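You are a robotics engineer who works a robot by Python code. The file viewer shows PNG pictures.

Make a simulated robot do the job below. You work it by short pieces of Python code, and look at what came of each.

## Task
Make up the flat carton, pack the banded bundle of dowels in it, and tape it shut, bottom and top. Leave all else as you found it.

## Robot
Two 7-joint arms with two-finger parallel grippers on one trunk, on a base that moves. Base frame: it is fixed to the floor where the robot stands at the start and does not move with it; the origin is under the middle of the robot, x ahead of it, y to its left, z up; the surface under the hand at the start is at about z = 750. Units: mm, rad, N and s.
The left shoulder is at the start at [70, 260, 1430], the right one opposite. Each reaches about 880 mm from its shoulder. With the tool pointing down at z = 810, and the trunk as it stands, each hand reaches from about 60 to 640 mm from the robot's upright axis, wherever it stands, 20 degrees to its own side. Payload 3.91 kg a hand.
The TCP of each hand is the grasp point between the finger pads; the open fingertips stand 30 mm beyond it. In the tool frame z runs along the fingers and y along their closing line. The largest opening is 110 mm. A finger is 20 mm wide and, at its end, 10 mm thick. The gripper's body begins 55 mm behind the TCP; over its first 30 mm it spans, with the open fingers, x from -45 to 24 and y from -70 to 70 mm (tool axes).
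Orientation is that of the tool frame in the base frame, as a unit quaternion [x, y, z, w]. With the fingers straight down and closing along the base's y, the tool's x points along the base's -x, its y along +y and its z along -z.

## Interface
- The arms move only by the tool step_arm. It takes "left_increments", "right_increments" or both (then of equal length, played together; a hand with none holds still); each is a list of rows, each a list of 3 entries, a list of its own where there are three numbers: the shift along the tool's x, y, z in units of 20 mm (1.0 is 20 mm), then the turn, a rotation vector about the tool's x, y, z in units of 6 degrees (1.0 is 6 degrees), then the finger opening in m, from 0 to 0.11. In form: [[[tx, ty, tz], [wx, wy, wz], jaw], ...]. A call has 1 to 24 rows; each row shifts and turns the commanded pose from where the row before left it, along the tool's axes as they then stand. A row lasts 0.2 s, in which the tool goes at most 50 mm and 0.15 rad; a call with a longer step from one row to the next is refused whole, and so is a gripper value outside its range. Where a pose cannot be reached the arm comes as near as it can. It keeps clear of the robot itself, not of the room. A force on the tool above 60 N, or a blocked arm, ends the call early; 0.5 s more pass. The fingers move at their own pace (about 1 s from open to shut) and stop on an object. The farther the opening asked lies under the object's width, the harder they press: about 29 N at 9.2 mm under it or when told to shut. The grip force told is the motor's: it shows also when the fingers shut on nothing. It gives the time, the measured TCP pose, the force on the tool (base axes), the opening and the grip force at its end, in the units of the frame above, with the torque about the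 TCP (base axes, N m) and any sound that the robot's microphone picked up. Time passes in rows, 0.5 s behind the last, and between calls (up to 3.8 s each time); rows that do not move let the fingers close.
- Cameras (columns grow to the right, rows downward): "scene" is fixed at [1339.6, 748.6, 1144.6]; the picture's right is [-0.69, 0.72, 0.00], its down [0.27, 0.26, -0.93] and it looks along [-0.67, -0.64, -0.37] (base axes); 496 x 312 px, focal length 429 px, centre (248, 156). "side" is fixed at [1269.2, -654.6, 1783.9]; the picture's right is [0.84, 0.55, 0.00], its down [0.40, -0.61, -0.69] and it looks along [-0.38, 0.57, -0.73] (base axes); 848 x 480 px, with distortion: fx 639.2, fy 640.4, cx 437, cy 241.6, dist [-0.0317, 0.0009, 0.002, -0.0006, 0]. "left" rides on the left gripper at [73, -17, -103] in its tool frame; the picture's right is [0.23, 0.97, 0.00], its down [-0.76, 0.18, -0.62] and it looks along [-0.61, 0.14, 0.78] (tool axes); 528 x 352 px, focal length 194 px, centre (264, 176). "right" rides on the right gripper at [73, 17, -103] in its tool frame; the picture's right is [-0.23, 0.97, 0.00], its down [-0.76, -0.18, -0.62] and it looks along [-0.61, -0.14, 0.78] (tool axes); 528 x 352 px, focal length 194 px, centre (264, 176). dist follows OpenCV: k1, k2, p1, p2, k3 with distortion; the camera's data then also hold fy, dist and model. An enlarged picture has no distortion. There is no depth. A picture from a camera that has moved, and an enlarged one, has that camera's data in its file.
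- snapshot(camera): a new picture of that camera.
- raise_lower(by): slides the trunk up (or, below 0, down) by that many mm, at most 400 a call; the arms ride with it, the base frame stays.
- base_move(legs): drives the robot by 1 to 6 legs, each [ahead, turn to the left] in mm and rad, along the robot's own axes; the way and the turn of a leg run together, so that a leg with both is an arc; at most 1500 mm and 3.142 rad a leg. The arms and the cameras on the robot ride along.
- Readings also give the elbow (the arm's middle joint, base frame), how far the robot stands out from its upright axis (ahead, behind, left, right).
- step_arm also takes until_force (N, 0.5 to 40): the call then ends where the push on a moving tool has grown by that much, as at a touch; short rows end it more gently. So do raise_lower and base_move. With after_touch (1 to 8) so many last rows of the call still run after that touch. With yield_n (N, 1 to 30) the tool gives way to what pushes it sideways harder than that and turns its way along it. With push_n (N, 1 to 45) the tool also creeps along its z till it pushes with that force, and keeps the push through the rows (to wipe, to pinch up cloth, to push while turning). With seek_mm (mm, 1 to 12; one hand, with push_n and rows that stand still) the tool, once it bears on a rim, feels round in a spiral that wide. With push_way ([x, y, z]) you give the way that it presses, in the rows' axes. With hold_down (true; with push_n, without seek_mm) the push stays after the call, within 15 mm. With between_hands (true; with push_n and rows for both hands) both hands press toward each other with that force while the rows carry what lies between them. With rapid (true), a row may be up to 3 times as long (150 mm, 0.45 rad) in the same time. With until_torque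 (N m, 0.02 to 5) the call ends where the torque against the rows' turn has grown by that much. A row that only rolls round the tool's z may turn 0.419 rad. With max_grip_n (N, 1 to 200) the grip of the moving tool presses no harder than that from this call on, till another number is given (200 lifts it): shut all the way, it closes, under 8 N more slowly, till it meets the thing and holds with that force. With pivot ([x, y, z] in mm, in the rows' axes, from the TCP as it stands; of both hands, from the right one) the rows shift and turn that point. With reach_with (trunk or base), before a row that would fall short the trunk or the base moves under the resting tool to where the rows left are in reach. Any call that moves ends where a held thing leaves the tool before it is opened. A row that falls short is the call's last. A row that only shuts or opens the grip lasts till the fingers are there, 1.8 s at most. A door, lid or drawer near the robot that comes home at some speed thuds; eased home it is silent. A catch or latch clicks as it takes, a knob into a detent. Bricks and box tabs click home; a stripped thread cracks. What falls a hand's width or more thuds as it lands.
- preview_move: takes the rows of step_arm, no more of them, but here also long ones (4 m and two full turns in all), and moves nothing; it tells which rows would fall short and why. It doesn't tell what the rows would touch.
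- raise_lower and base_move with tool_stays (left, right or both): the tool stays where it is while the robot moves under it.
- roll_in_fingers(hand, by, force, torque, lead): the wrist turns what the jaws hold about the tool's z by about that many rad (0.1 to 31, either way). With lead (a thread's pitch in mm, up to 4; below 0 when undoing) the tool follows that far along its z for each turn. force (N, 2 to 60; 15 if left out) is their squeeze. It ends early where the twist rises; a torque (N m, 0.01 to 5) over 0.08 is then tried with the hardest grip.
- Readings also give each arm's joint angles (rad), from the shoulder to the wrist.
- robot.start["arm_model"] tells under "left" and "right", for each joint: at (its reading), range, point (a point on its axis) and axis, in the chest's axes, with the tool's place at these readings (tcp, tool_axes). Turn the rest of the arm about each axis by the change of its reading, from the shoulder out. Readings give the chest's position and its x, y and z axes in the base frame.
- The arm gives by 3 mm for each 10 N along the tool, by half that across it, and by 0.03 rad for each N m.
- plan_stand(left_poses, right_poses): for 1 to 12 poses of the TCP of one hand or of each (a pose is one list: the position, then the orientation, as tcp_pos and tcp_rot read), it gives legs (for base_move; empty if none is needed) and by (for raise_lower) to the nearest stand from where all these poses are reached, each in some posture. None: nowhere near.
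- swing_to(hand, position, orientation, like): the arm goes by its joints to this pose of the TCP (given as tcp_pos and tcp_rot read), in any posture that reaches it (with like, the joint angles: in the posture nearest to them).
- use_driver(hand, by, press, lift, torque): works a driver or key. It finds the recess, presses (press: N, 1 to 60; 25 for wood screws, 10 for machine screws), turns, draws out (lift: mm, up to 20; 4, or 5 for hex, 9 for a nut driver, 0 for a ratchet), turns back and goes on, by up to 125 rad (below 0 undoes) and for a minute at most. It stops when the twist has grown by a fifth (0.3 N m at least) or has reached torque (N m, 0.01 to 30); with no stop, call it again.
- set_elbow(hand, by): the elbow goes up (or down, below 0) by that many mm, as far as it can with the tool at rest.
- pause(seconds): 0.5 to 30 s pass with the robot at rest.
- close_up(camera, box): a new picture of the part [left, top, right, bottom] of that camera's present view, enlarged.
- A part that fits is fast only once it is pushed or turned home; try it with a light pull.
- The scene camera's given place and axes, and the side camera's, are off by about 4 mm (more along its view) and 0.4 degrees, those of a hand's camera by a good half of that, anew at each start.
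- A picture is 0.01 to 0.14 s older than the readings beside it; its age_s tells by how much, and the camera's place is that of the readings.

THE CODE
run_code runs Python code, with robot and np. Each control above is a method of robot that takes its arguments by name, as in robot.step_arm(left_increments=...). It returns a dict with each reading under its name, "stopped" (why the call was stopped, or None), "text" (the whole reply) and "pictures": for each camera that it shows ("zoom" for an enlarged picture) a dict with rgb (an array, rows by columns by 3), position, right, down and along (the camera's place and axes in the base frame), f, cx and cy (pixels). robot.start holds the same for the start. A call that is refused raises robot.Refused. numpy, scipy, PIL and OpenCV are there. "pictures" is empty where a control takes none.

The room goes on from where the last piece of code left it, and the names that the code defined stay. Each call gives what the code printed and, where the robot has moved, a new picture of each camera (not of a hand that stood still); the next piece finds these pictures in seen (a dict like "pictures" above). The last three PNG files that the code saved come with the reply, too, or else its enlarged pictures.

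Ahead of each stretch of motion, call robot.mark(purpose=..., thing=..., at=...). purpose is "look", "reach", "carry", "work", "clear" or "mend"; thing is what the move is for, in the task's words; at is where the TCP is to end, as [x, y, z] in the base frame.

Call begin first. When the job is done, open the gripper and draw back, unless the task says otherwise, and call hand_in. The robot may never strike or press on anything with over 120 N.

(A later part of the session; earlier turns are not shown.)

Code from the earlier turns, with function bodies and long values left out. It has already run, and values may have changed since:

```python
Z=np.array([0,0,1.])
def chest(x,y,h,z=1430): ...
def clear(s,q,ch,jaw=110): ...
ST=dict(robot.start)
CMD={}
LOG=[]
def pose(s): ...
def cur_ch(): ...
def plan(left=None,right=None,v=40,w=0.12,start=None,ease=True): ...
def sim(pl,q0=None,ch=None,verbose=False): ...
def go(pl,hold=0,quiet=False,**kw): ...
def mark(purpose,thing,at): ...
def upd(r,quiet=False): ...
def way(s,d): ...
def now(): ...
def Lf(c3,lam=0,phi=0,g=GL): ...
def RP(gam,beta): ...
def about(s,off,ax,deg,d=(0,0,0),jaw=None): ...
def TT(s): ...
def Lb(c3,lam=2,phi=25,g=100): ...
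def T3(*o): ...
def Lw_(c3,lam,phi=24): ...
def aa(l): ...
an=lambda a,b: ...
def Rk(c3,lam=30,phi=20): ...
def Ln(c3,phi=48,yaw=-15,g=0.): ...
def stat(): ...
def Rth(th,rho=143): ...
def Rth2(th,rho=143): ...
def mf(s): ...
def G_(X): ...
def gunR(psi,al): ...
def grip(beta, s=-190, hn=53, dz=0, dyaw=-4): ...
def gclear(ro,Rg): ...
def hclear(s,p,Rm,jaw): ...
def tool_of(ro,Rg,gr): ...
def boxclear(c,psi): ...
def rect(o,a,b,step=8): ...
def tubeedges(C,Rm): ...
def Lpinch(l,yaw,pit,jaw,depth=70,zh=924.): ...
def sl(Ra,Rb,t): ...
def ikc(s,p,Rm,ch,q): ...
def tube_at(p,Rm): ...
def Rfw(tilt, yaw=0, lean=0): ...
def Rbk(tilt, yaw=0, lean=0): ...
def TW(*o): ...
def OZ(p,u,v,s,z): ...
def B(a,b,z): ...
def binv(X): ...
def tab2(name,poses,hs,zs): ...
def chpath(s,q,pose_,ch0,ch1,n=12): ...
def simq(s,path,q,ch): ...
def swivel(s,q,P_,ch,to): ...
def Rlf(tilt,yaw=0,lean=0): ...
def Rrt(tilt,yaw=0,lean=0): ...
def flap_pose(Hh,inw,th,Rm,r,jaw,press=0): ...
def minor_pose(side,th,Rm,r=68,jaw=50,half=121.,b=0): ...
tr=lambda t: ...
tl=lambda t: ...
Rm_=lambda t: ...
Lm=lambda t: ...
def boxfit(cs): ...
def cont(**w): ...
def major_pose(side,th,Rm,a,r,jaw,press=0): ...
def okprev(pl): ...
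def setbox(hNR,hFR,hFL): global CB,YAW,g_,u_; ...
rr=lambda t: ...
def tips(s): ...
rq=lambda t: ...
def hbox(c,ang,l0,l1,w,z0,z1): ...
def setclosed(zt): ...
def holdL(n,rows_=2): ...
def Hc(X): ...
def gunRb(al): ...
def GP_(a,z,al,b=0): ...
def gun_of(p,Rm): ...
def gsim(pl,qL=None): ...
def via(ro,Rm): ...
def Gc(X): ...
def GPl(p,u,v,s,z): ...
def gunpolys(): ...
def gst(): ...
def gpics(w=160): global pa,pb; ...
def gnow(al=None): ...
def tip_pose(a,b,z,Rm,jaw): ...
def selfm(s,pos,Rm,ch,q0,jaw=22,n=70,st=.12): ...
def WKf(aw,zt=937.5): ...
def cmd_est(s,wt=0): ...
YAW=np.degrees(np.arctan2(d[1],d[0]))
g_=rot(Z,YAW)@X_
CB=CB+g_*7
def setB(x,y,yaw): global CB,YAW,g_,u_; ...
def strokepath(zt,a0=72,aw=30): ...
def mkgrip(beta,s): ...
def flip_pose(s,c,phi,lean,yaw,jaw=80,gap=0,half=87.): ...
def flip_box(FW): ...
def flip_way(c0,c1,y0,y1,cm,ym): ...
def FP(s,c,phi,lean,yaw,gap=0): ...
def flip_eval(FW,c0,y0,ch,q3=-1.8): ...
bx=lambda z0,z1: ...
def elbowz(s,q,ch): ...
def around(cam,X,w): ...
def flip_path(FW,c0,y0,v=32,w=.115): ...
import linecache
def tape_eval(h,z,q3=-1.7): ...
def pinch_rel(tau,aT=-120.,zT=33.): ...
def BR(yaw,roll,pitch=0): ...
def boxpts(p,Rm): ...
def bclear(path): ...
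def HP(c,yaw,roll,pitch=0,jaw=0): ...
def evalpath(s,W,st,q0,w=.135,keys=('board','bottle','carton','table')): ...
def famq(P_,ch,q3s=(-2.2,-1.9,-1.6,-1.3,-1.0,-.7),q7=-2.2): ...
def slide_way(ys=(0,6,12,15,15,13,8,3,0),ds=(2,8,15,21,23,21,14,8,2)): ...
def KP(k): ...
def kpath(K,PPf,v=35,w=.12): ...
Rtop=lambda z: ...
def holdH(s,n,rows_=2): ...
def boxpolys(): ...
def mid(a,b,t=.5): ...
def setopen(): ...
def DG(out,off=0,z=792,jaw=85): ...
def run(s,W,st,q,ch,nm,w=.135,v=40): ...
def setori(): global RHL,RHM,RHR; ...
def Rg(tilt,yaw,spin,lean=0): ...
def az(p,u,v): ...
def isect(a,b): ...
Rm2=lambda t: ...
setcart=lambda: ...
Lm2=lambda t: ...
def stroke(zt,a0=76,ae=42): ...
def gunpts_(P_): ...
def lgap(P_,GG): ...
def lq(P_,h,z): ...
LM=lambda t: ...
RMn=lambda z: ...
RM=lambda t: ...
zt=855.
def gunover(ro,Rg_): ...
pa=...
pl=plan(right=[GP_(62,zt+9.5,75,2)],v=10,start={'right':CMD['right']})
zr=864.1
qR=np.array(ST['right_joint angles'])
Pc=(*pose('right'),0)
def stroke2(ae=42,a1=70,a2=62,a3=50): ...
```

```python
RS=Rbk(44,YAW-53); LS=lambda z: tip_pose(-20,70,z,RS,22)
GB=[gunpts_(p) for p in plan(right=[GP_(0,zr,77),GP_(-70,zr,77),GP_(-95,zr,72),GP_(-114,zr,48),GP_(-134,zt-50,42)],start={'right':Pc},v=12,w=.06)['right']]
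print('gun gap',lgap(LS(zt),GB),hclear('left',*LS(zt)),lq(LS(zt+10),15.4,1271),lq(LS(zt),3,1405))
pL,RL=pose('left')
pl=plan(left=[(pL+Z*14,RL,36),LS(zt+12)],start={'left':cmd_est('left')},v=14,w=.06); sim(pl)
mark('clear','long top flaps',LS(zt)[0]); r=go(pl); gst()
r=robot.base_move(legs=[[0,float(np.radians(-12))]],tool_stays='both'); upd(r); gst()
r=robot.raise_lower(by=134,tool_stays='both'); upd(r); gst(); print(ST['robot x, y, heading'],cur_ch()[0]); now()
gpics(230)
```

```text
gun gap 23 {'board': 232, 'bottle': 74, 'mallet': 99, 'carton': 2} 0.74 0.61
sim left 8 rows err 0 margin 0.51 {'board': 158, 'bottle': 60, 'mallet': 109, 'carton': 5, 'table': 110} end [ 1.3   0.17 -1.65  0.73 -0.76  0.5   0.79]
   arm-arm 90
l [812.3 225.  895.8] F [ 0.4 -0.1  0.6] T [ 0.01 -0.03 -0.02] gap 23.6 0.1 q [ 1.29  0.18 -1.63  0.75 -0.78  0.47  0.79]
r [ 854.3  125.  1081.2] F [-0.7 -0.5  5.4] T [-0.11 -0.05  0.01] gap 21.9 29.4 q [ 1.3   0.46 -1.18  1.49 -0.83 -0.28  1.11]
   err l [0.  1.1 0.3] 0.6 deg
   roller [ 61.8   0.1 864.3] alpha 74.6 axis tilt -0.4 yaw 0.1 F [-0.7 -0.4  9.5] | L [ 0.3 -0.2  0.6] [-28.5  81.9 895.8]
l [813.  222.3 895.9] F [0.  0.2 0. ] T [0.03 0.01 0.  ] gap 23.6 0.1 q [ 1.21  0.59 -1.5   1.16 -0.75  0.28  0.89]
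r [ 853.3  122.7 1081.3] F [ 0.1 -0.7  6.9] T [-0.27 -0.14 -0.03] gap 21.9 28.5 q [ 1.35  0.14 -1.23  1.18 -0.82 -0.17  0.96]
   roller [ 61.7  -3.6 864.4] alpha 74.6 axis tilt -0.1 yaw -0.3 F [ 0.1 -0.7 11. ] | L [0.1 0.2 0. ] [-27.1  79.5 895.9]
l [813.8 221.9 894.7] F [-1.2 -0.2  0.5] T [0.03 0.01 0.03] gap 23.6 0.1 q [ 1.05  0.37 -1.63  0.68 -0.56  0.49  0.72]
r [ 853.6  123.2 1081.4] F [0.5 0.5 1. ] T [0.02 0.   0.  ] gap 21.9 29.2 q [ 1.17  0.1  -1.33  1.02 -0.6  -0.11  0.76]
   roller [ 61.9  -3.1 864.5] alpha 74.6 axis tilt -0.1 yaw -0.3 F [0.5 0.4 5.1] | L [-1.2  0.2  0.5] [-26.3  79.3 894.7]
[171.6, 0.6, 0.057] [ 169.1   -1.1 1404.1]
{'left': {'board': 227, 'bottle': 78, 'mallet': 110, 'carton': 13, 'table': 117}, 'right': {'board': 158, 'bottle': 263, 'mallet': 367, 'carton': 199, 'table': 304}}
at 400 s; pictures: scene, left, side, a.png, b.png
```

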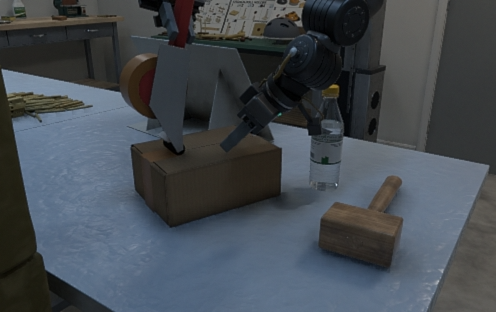

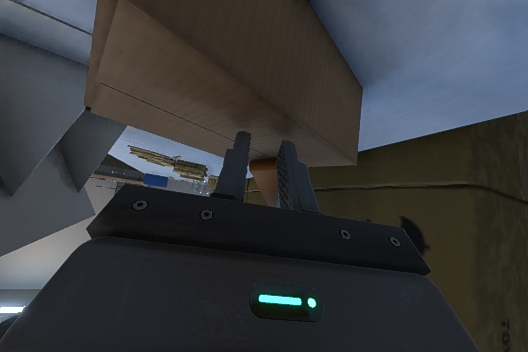

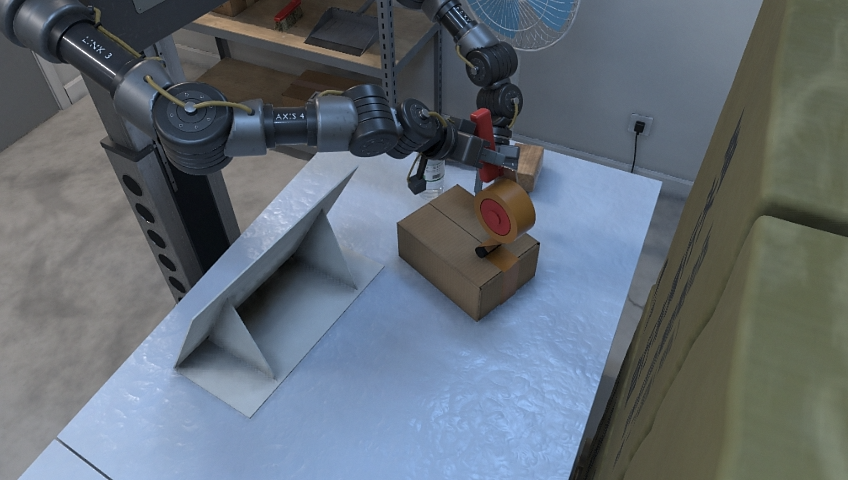

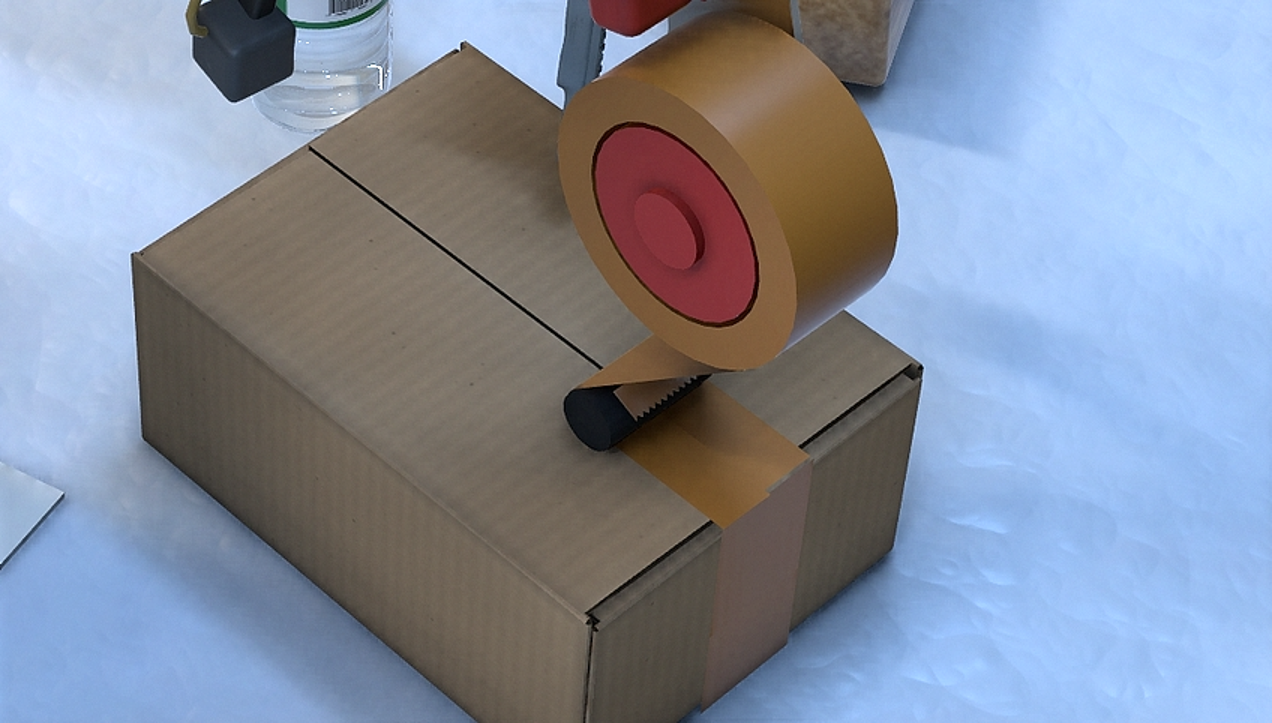

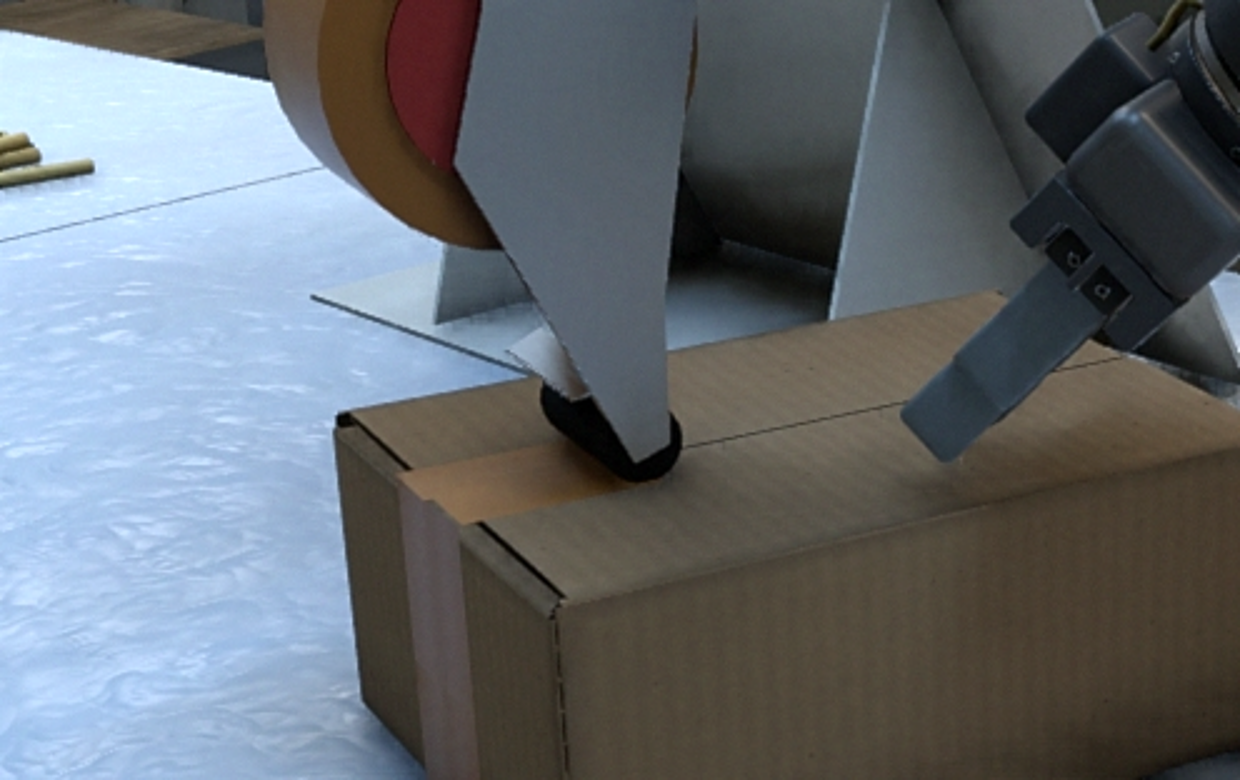

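```python
C_,Y_0=CB.copy(),YAW
print([binv(OZ(pa,u,v,1.5,z)) for u,v,z in [(133,254,853.3),(464,43,853.3),(591,621,853.3),(921,366,853.3),(310,148,855)]])
mark('work','carton',LS(zt)[0])
r=go(plan(left=[LS(zt-1)],v=6)); r=holdH('left',14,2); print(tips('left'))
mark('work','tape',GP_(-134,zt-50,42)[0])
pR,RR=pose('right'); c=(pR-Z*2.5,RR,0); zc=zr-2.5
pl=plan(right=[GP_(30,zc,76,1),GP_(-70,zc,77,1.5),GP_(-92,zc,73,1.5)],v=13,start={'right':c}); sim(pl); gsim(pl)
if okprev(pl):
    r=go(pl,push_n=7,push_way=way('right',-Z)); gst(); now()
gpics(230)
```

```text
[array([-119.8,  -87. ,  853.3]), array([-122.1,   87.7,  853.3]), array([122.6, -86.1, 853.3]), array([119.3,  87.8, 853.3]), array([-116.8,    0.1,  855. ])]
l [812.7 224.9 884.3] F [-0.1  0.3  1.6] T [ 0.01 -0.05 -0.01] gap 23.6 0.2 q [ 1.03  0.35 -1.63  0.63 -0.54  0.52  0.71]
r [ 855.9  121.1 1081.5] F [ 0.3  1.  -1.8] T [0.02 0.08 0.02] gap 21.9 28.9 q [ 1.17  0.1  -1.33  1.02 -0.6  -0.11  0.76]
   err l [0.4 1.  1.8] 0.2 deg
l [812.7 224.9 883.8] F [-2.5  1.5 13.9] T [-0.14  0.01  0.  ] gap 23.7 0.5 q [ 1.03  0.34 -1.64  0.6  -0.53  0.54  0.7 ]
r [ 854.5  120.6 1082.7] F [ 0.1  0.2 -3.8] T [ 0.    0.19 -0.02] gap 21.9 28.8 q [ 1.17  0.1  -1.33  1.01 -0.6  -0.1   0.76]
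  | left_mean force: [-1.5, 1.37, 9.09] / right_mean force: [-0.03, 0.07, -3.18]
[[-29.1, 63.8, 855.3], [-37.1, 57.8, 855.3], [-10.2, 78.1, 855.4], [-2.2, 84.1, 855.4]]
sim right 14 rows err 0 margin 0.50 {'board': 44, 'bottle': 144, 'mallet': 332, 'carton': 197, 'table': 302} end [ 1.01  0.15 -1.37  1.59 -0.55 -0.59  0.91]
   arm-arm 112
   gun {'board': 125, 'bottle': 116, 'mallet': 222, 'carton': -5, 'table': 100, 'L': 23}
preview: every row is in reach
l [811.2 224.9 883.7] F [-1.1  2.2 14.3] T [-0.15  0.04 -0.02] gap 23.7 0.7 q [ 1.03  0.34 -1.64  0.59 -0.53  0.55  0.7 ]
r [ 697.6  168.8 1081.3] F [0.1 0.  3.1] T [-0.12 -0.18  0.  ] gap 21.9 29.1 q [ 1.    0.15 -1.35  1.6  -0.55 -0.62  0.88]
  | heard: rip, rip, rip
   err r [-2.3  1.8  3.5] 1.1 deg
   roller [-90.5   3.7 865.8] alpha 71.9 axis tilt -0.2 yaw 0.1 F [0.1 0.  7.2] | L [-0.3  2.4 14.3] [-29.5  81.6 883.7]
{'left': {'board': 233, 'bottle': 73, 'mallet': 97, 'carton': 1, 'table': 105}, 'right': {'board': 46, 'bottle': 136, 'mallet': 331, 'carton': 197, 'table': 302}}
at 405 s; pictures: scene, right, left, side, a.png, b.png
```

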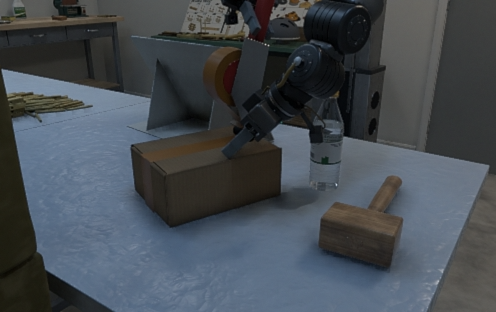

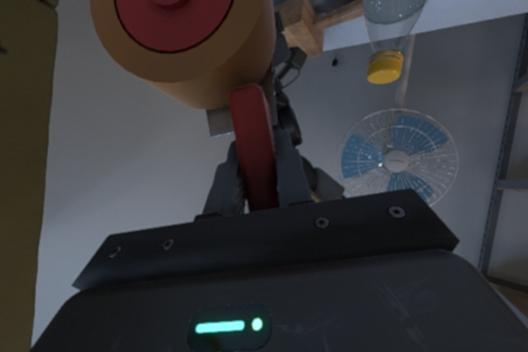

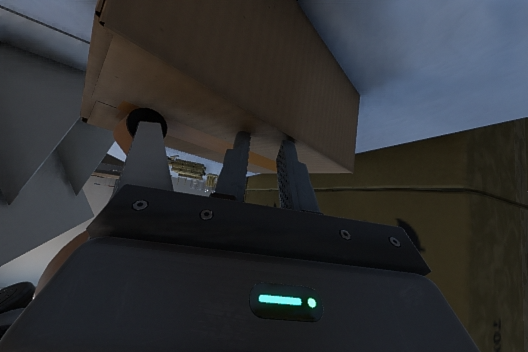

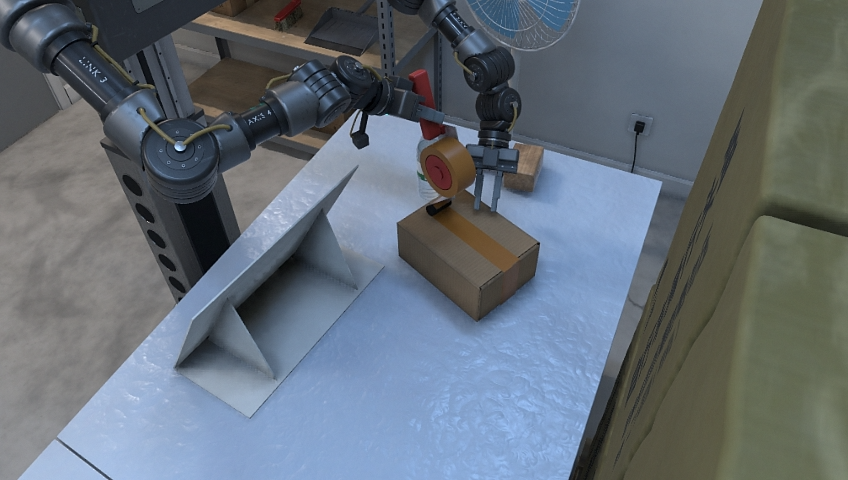

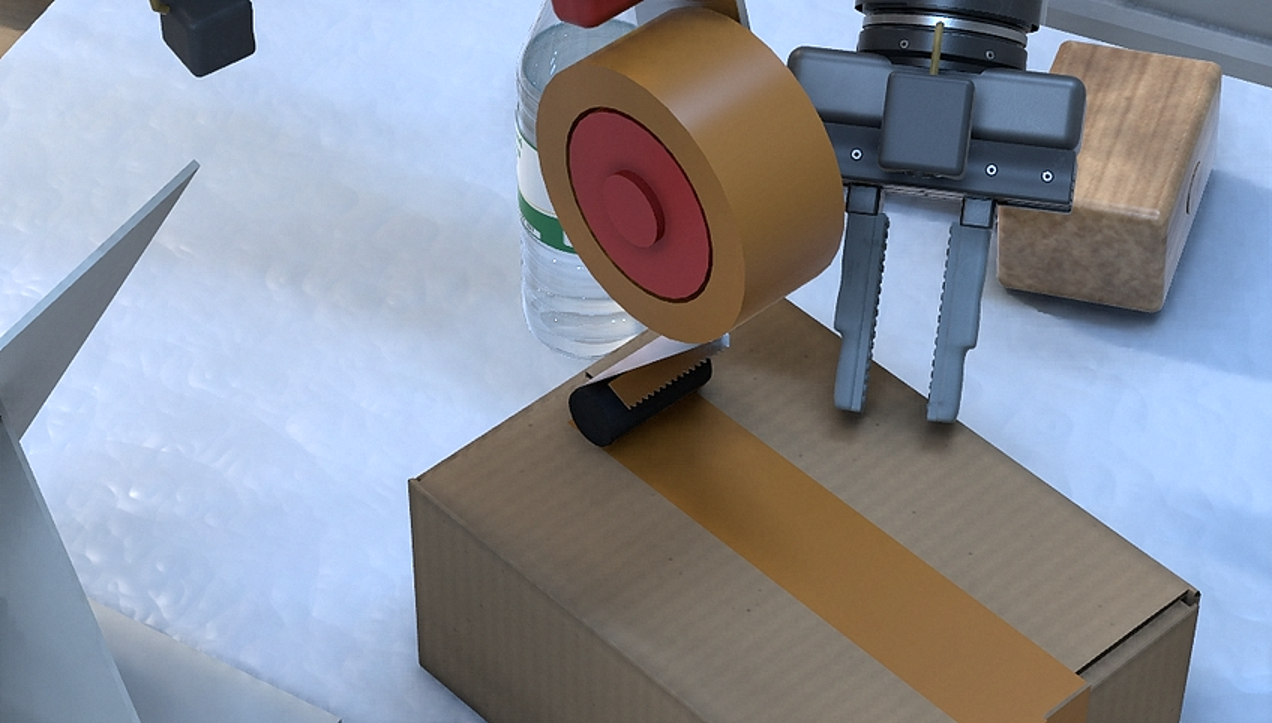

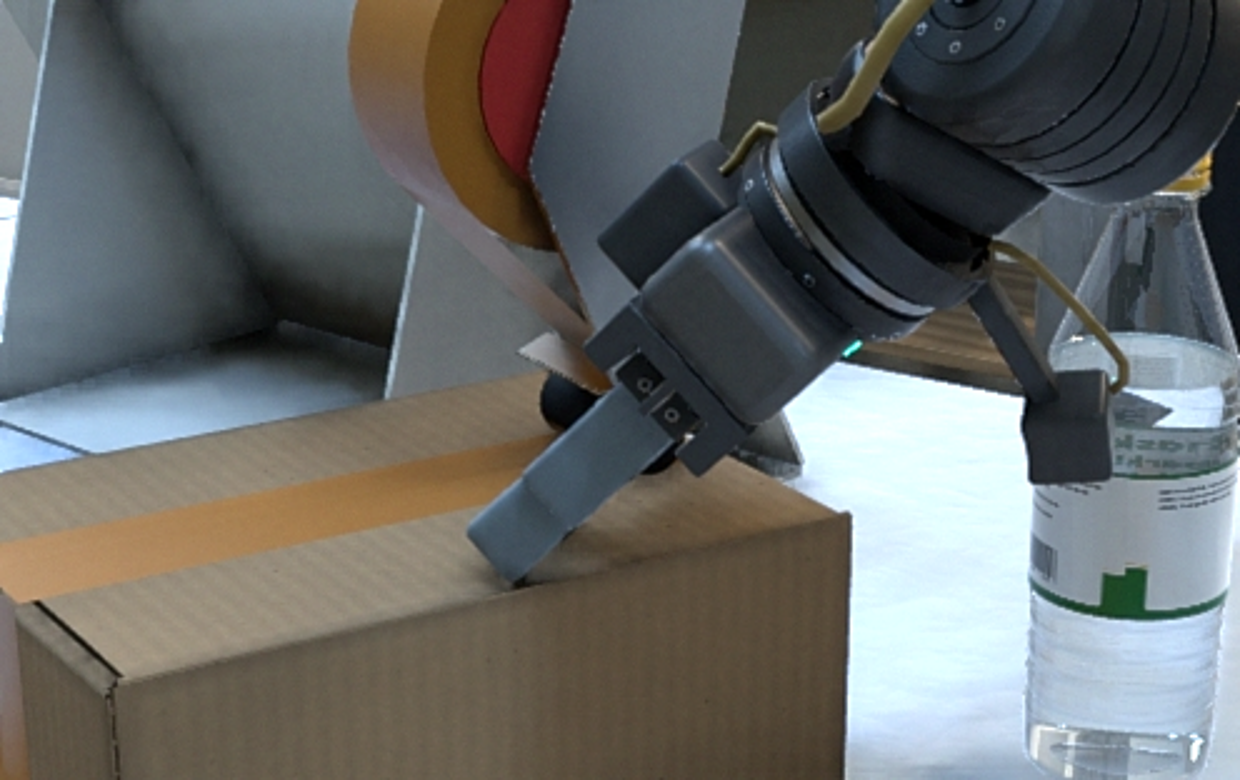

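```python
gst(); gpics(220)
r=robot.snapshot(camera='right'); 
from PIL import Image
Image.fromarray(r['pictures']['right']['rgb']).resize((1056,704)).save('c.png')
print(CMD['right'][0], GP_(-92,861.6,73,1.5)[0])
```

```text
roller [-90.5   3.7 865.8] alpha 71.9 axis tilt -0.2 yaw 0.1 F [0.1 0.  7.2] | L [-0.3  2.4 14.3] [-29.5  81.6 883.7]
[ 699.888  166.983 1077.766] [ 699.888  166.983 1077.766]
at 405 s; pictures: a.png, b.png, c.png
```

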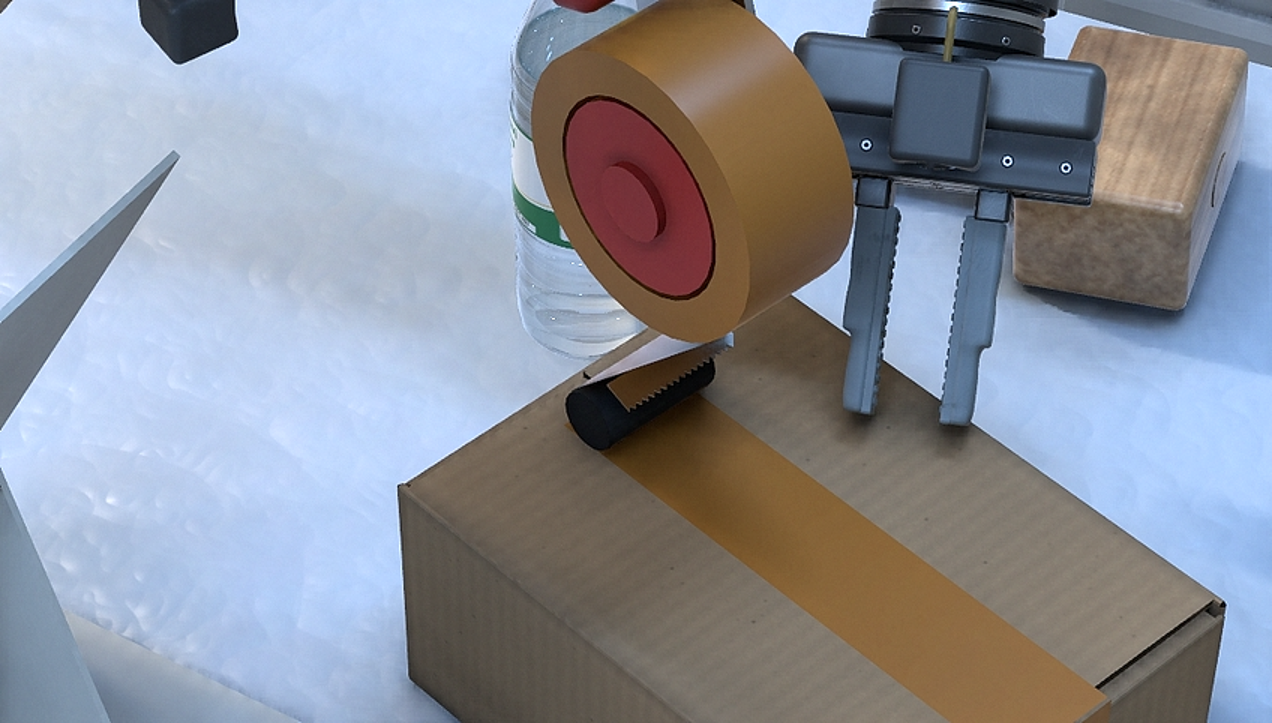

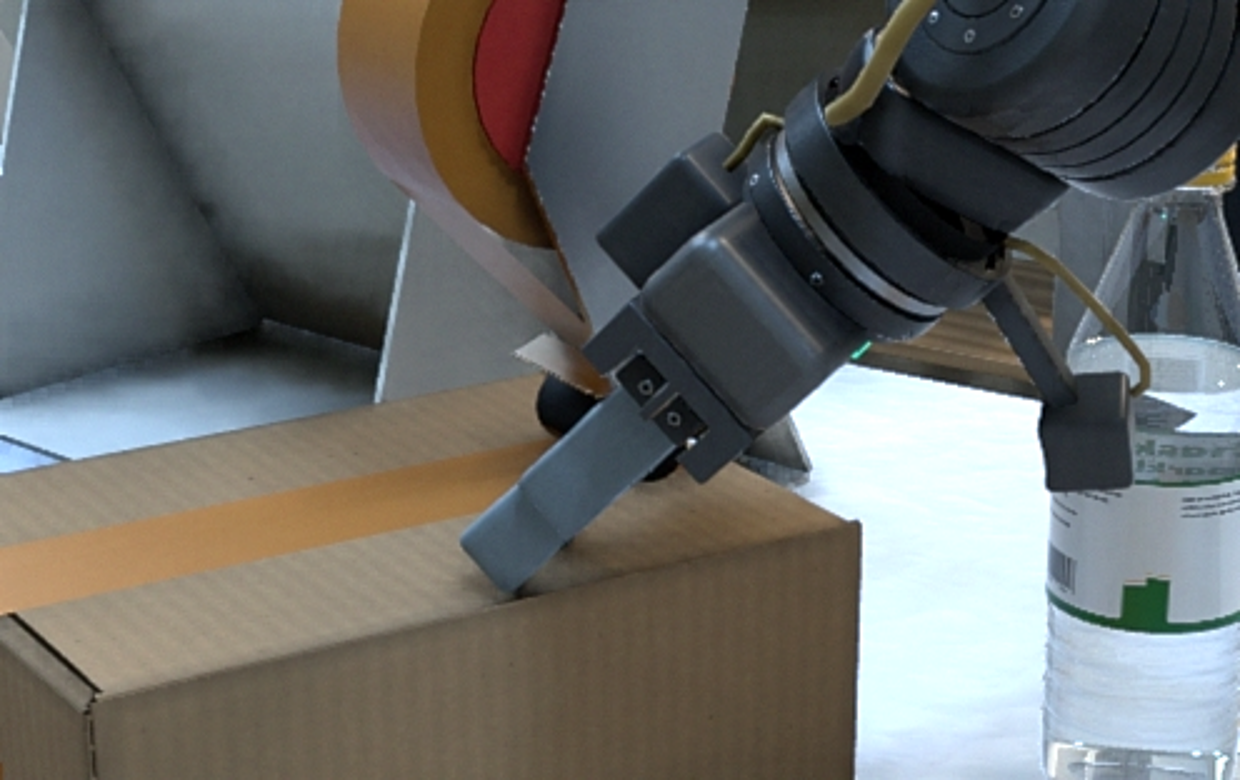

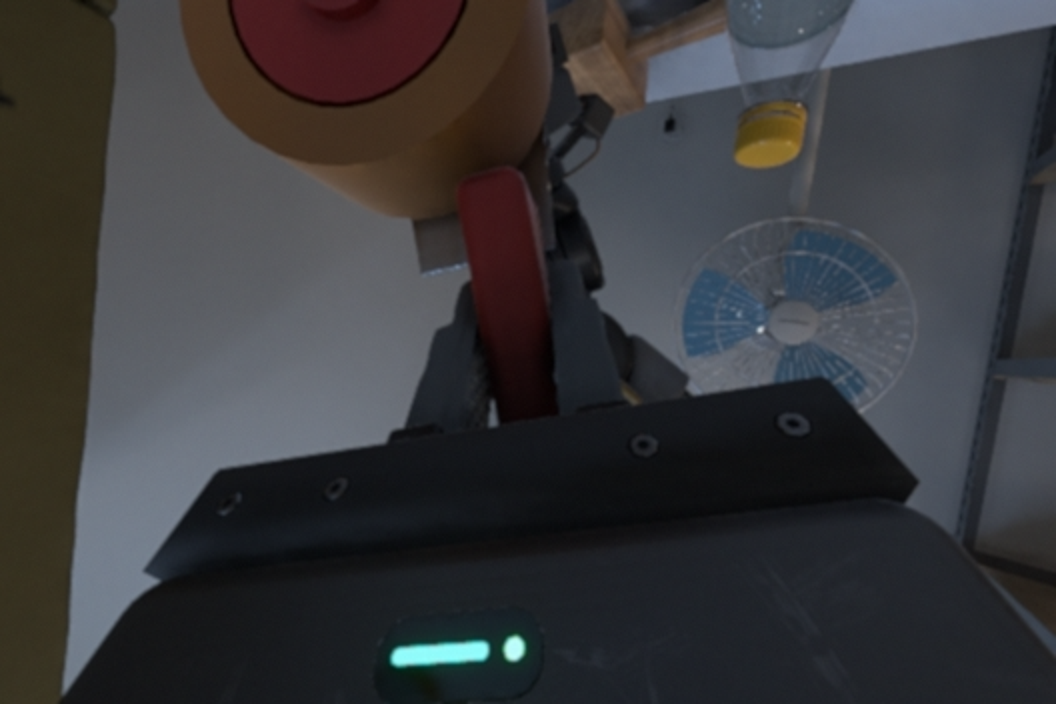

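```python
b0=1.5
W1=[GP_(-104,861.6,60,b0),GP_(-116,861.6,45,b0)]
W2=[GP_(-124,861.0,43,b0),GP_(-131,858,42,b0),GP_(-135,852,42,b0),GP_(-134,847,42,b0),GP_(-128,844,42,b0)]
W3=[GP_(-128,zt-50,42,b0)]
W4=[GP_(-152,zt-52,52,b0),GP_(-186,zt-52,60,b0),GP_(-236,zt-52,66,b0)]
q=np.array(ST['right_joint angles']); st=CMD['right']; ch=cur_ch()
for nm,W in (('rot',W1),('corner',W2),('wall',W3),('cut',W4)):
    pl=plan(right=W,start={'right':st},v=8,w=.05)
    gsim(pl)
    q,st=run('right',W,st,q,ch,nm,w=.05,v=8)
print(LOG[-12:] if isinstance(LOG,list) and isinstance(LOG[-1],str) else type(LOG[-1]))
```

```text
gun {'board': 112, 'bottle': 66, 'mallet': 221, 'carton': -6, 'table': 99, 'L': 44}
  rot      18 e0 m0.39 st0.11 {'boa': 38, 'bot': 83, 'car': 193, 'mal': 285, 'tab': 259} [ 0.98 -0.01 -2.04  1.75  0.61 -1.07  0.11]
   gun {'board': 112, 'bottle': 55, 'mallet': 217, 'carton': -6, 'table': 82, 'L': 50}
  corner   7 e0 m0.29 st0.08 {'boa': 81, 'bot': 76, 'car': 189, 'mal': 262, 'tab': 233} [ 0.97 -0.1  -2.2   1.68  0.83 -1.08  0.01]
   gun {'board': 114, 'bottle': 46, 'mallet': 205, 'carton': -6, 'table': 43, 'L': 50}
  wall     6 e0 m0.30 st0.03 {'boa': 66, 'bot': 66, 'car': 162, 'mal': 233, 'tab': 194} [ 0.9  -0.1  -2.22  1.56  0.81 -0.99  0.05]
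   gun {'board': 118, 'bottle': 42, 'mallet': 167, 'carton': -3, 'table': 41, 'L': 50}
  cut      11 e0 m0.32 st0.10 {'boa': 66, 'bot': 65, 'car': 162, 'mal': 236, 'tab': 198} [ 0.82  0.04 -1.76  1.79  0.09 -1.    0.52]
<class 'dict'>
at 405 s; pictures: none, as the robot has not moved
```

```python
W1=[GP_(-103,861.6,60,b0),GP_(-114,861.6,46,b0)]
pl=plan(right=W1,start={'right':CMD['right']},v=14,w=.05)
print(len(pl['right'])-1); okprev(pl)
pw=[float(x) for x in GP_(0,0,59)[1].T@(-Z)]
mark('work','tape along the top seam of the carton',W1[-1][0])
r=go(pl,push_n=6.5,push_way=pw); gst(); gpics(220)
```

```text
11
preview: every row is in reach
l [811.3 224.9 883.7] F [-2.1  1.9 14.3] T [-0.12  0.03  0.01] gap 23.7 0.5 q [ 1.03  0.34 -1.64  0.6  -0.53  0.55  0.7 ]
r [ 586.9  196.  1043.4] F [-0.1 -0.6 -2. ] T [0.04 0.15 0.04] gap 21.9 29.1 q [ 0.96  0.   -1.98  1.77  0.55 -1.07  0.11]
  | heard: rip
   err r [0.2 0.4 3.4] 0.4 deg
   roller [-113.1    1.2  865.5] alpha 45.7 axis tilt 0.1 yaw -0.2 F [-0.2 -0.6  2.1] | L [-1.3  2.5 14.3] [-29.4  81.6 883.7]
at 408 s; pictures: scene, right, side, a.png, b.png
```

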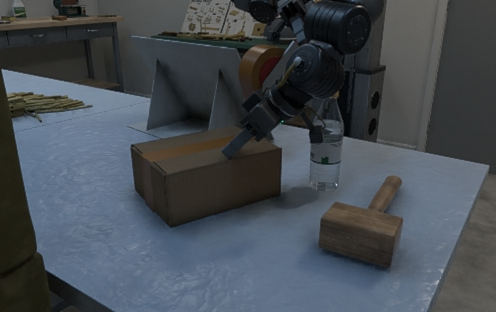

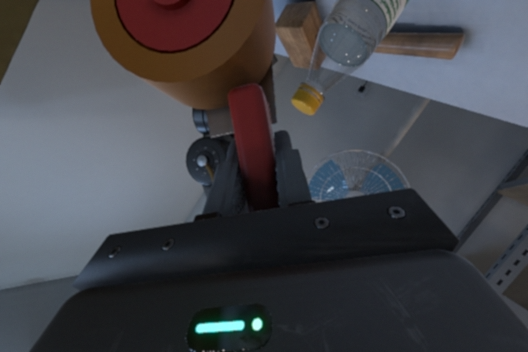

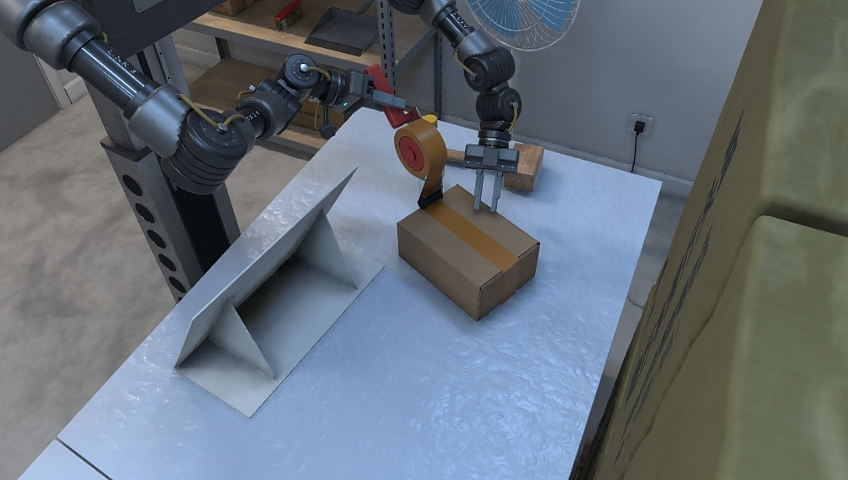

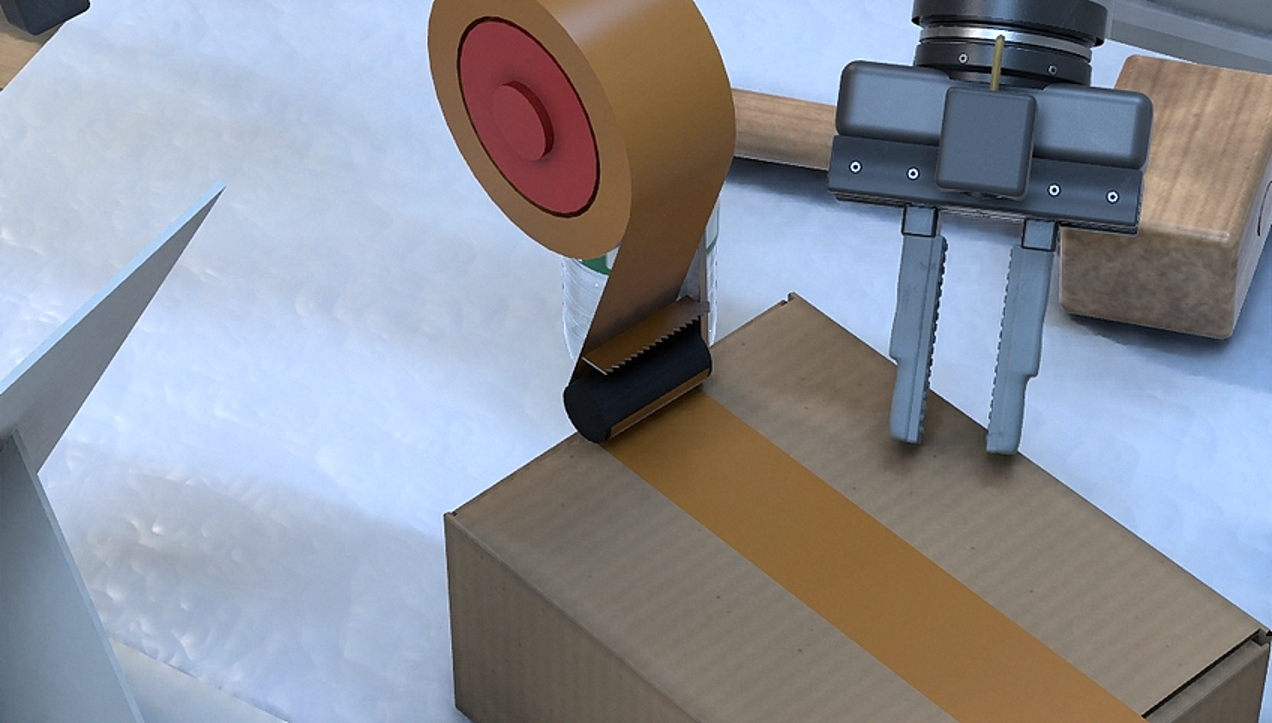

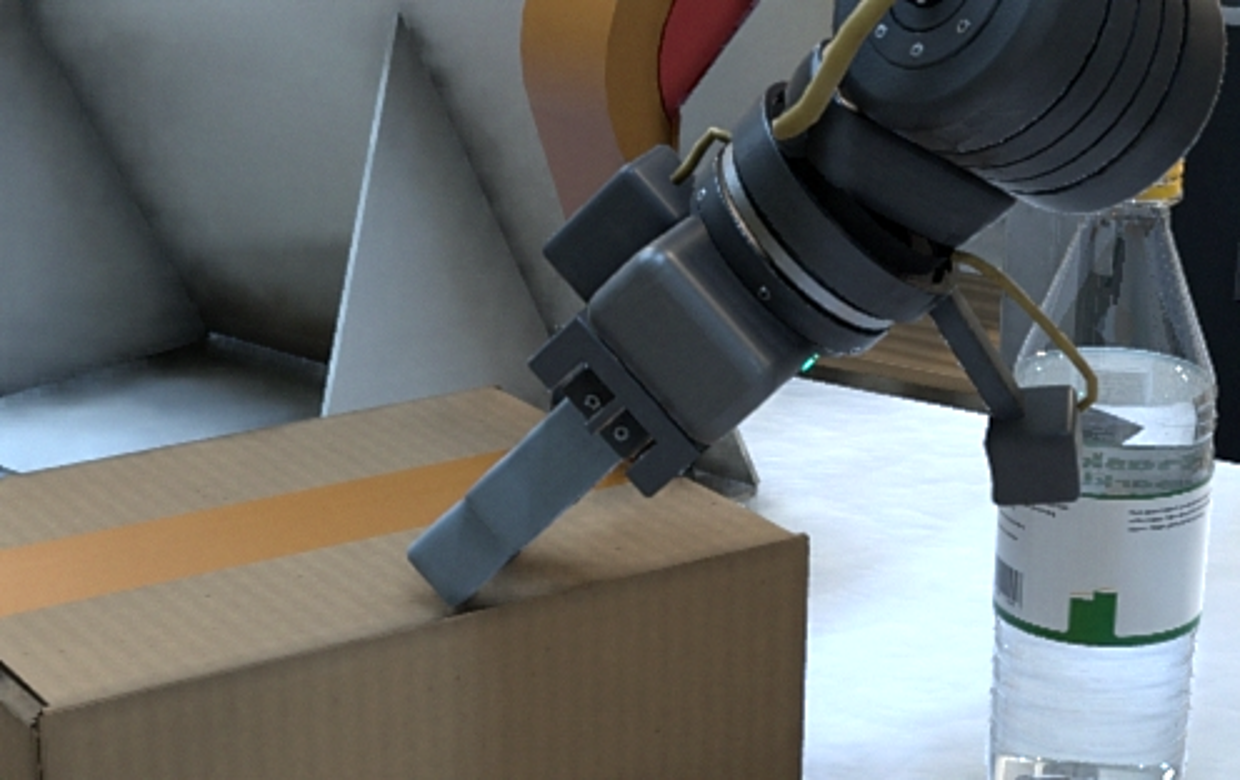

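```python
st=cmd_est('right',4.1); print(binv(gun_of(*st[:2])[0]))
W2=[GP_(-120,861.5,44.5,b0),GP_(-127,860.5,43,b0),GP_(-133,856,42,b0),GP_(-135.5,850,42,b0),GP_(-134,846,42,b0),GP_(-128,843,42,b0)]
pl=plan(right=W2,start={'right':st},v=4,w=.05,ease=False)
print(len(pl['right'])-1); okprev(pl)
mark('work','tape round the near top edge of the carton',W2[-1][0])
r=go(pl); gst(); gpics(220)
```

```text
[-113.     1.5  864.6]
14
preview: every row is in reach
l [811.3 224.9 883.7] F [ 0.   0.5 14.4] T [-0.16  0.05 -0.02] gap 23.7 0.1 q [ 1.02  0.33 -1.65  0.57 -0.52  0.56  0.7 ]
r [ 556.8  200.8 1012.6] F [-2.3  0.6 -4.5] T [0.25 0.88 0.08] gap 21.9 29.0 q [ 0.94 -0.08 -2.18  1.69  0.84 -1.06 -0.02]
   err r [-4.6 -1.2  0.4] 1.2 deg
   roller [-135.2    1.8  841. ] alpha 43.0 axis tilt -0.5 yaw 0.5 F [-2.3  0.9 -0.4] | L [ 0.2  0.5 14.4] [-29.4  81.6 883.7]
at 411 s; pictures: scene, right, side, a.png, b.png
```

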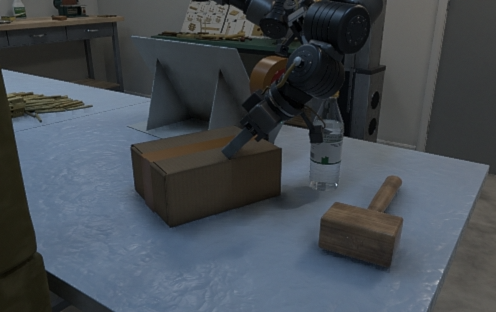

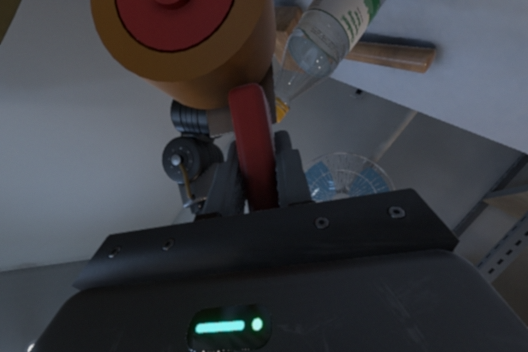

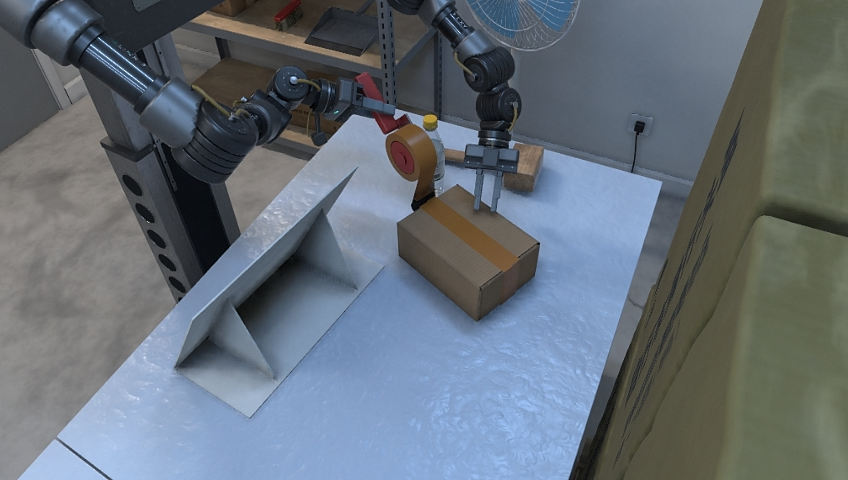

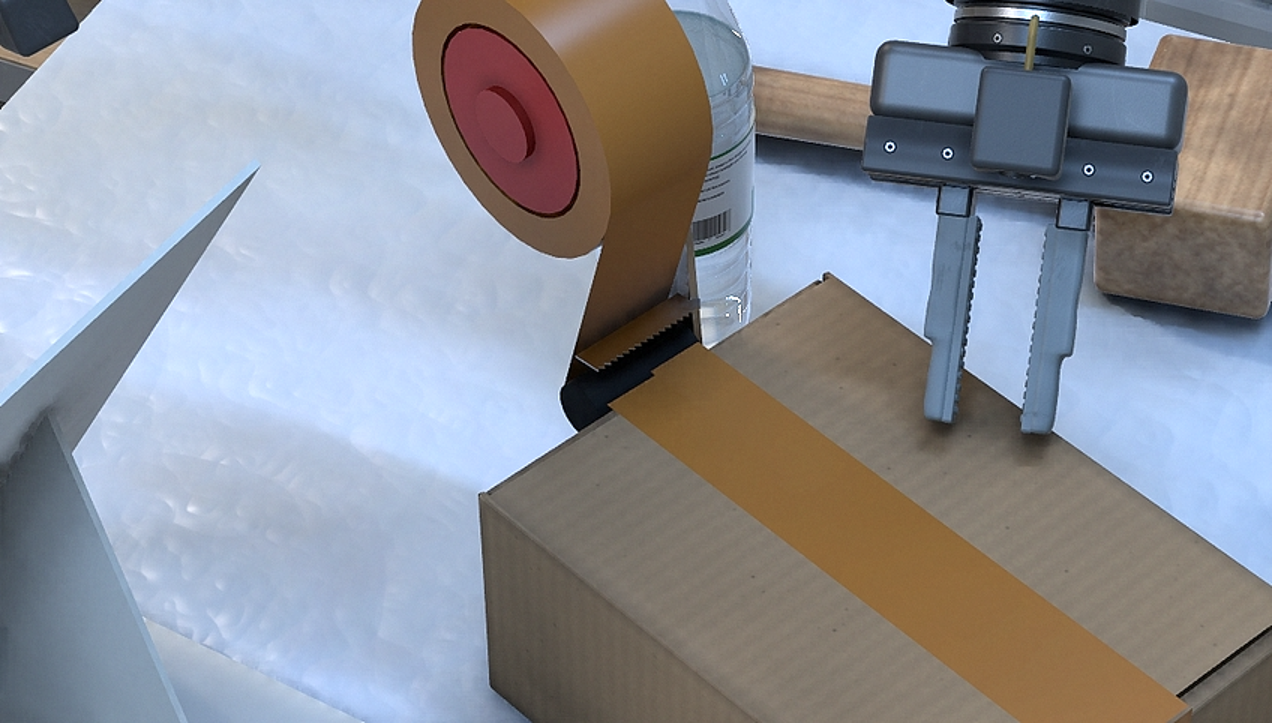

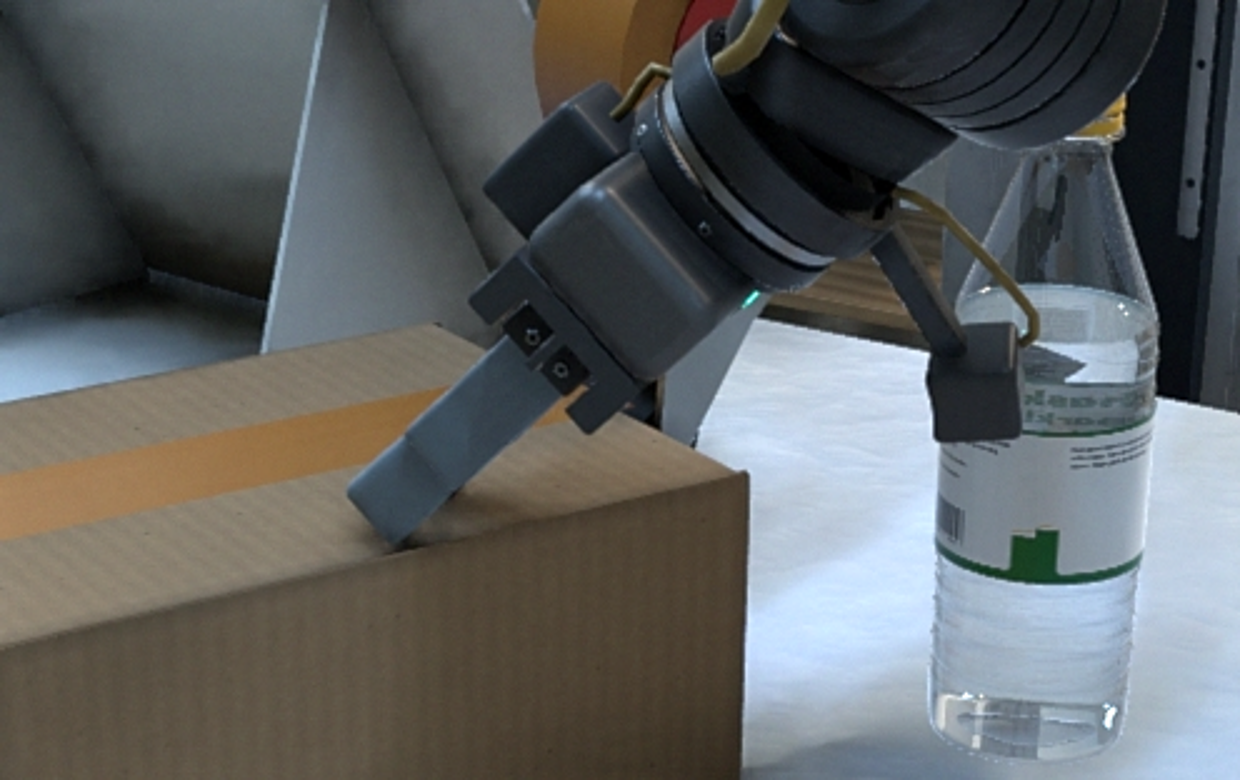

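```python
W3=[GP_(-128,zt-48,42,b0)]
pl=plan(right=W3,start={'right':CMD['right']},v=4,w=.05)
print(len(pl['right'])-1); okprev(pl)
mark('work','tape down the near wall of the carton',W3[-1][0])
r=go(pl,push_n=5,push_way=way('right',g_)); gst(); gpics(220)
```

```text
10
preview: every row is in reach
l [811.3 224.9 883.7] F [-0.6  1.  14.2] T [-0.12  0.03 -0.02] gap 23.7 0.1 q [ 1.02  0.33 -1.65  0.57 -0.52  0.56  0.7 ]
r [558.3 201.4 978.3] F [-4.8  0.1 -3.8] T [0.28 1.07 0.05] gap 22.0 29.1 q [ 0.88 -0.08 -2.19  1.58  0.8  -0.97  0.04]
  | heard: rip, rip
   err r [-3.1 -0.6  2.1] 1.5 deg
   roller [-134.9    2.6  805.9] alpha 43.3 axis tilt -0.5 yaw 0.4 F [-4.8  0.5  0.3] | L [-0.2  1.1 14.2] [-29.4  81.6 883.7]
at 414 s; pictures: scene, right, side, a.png, b.png
```

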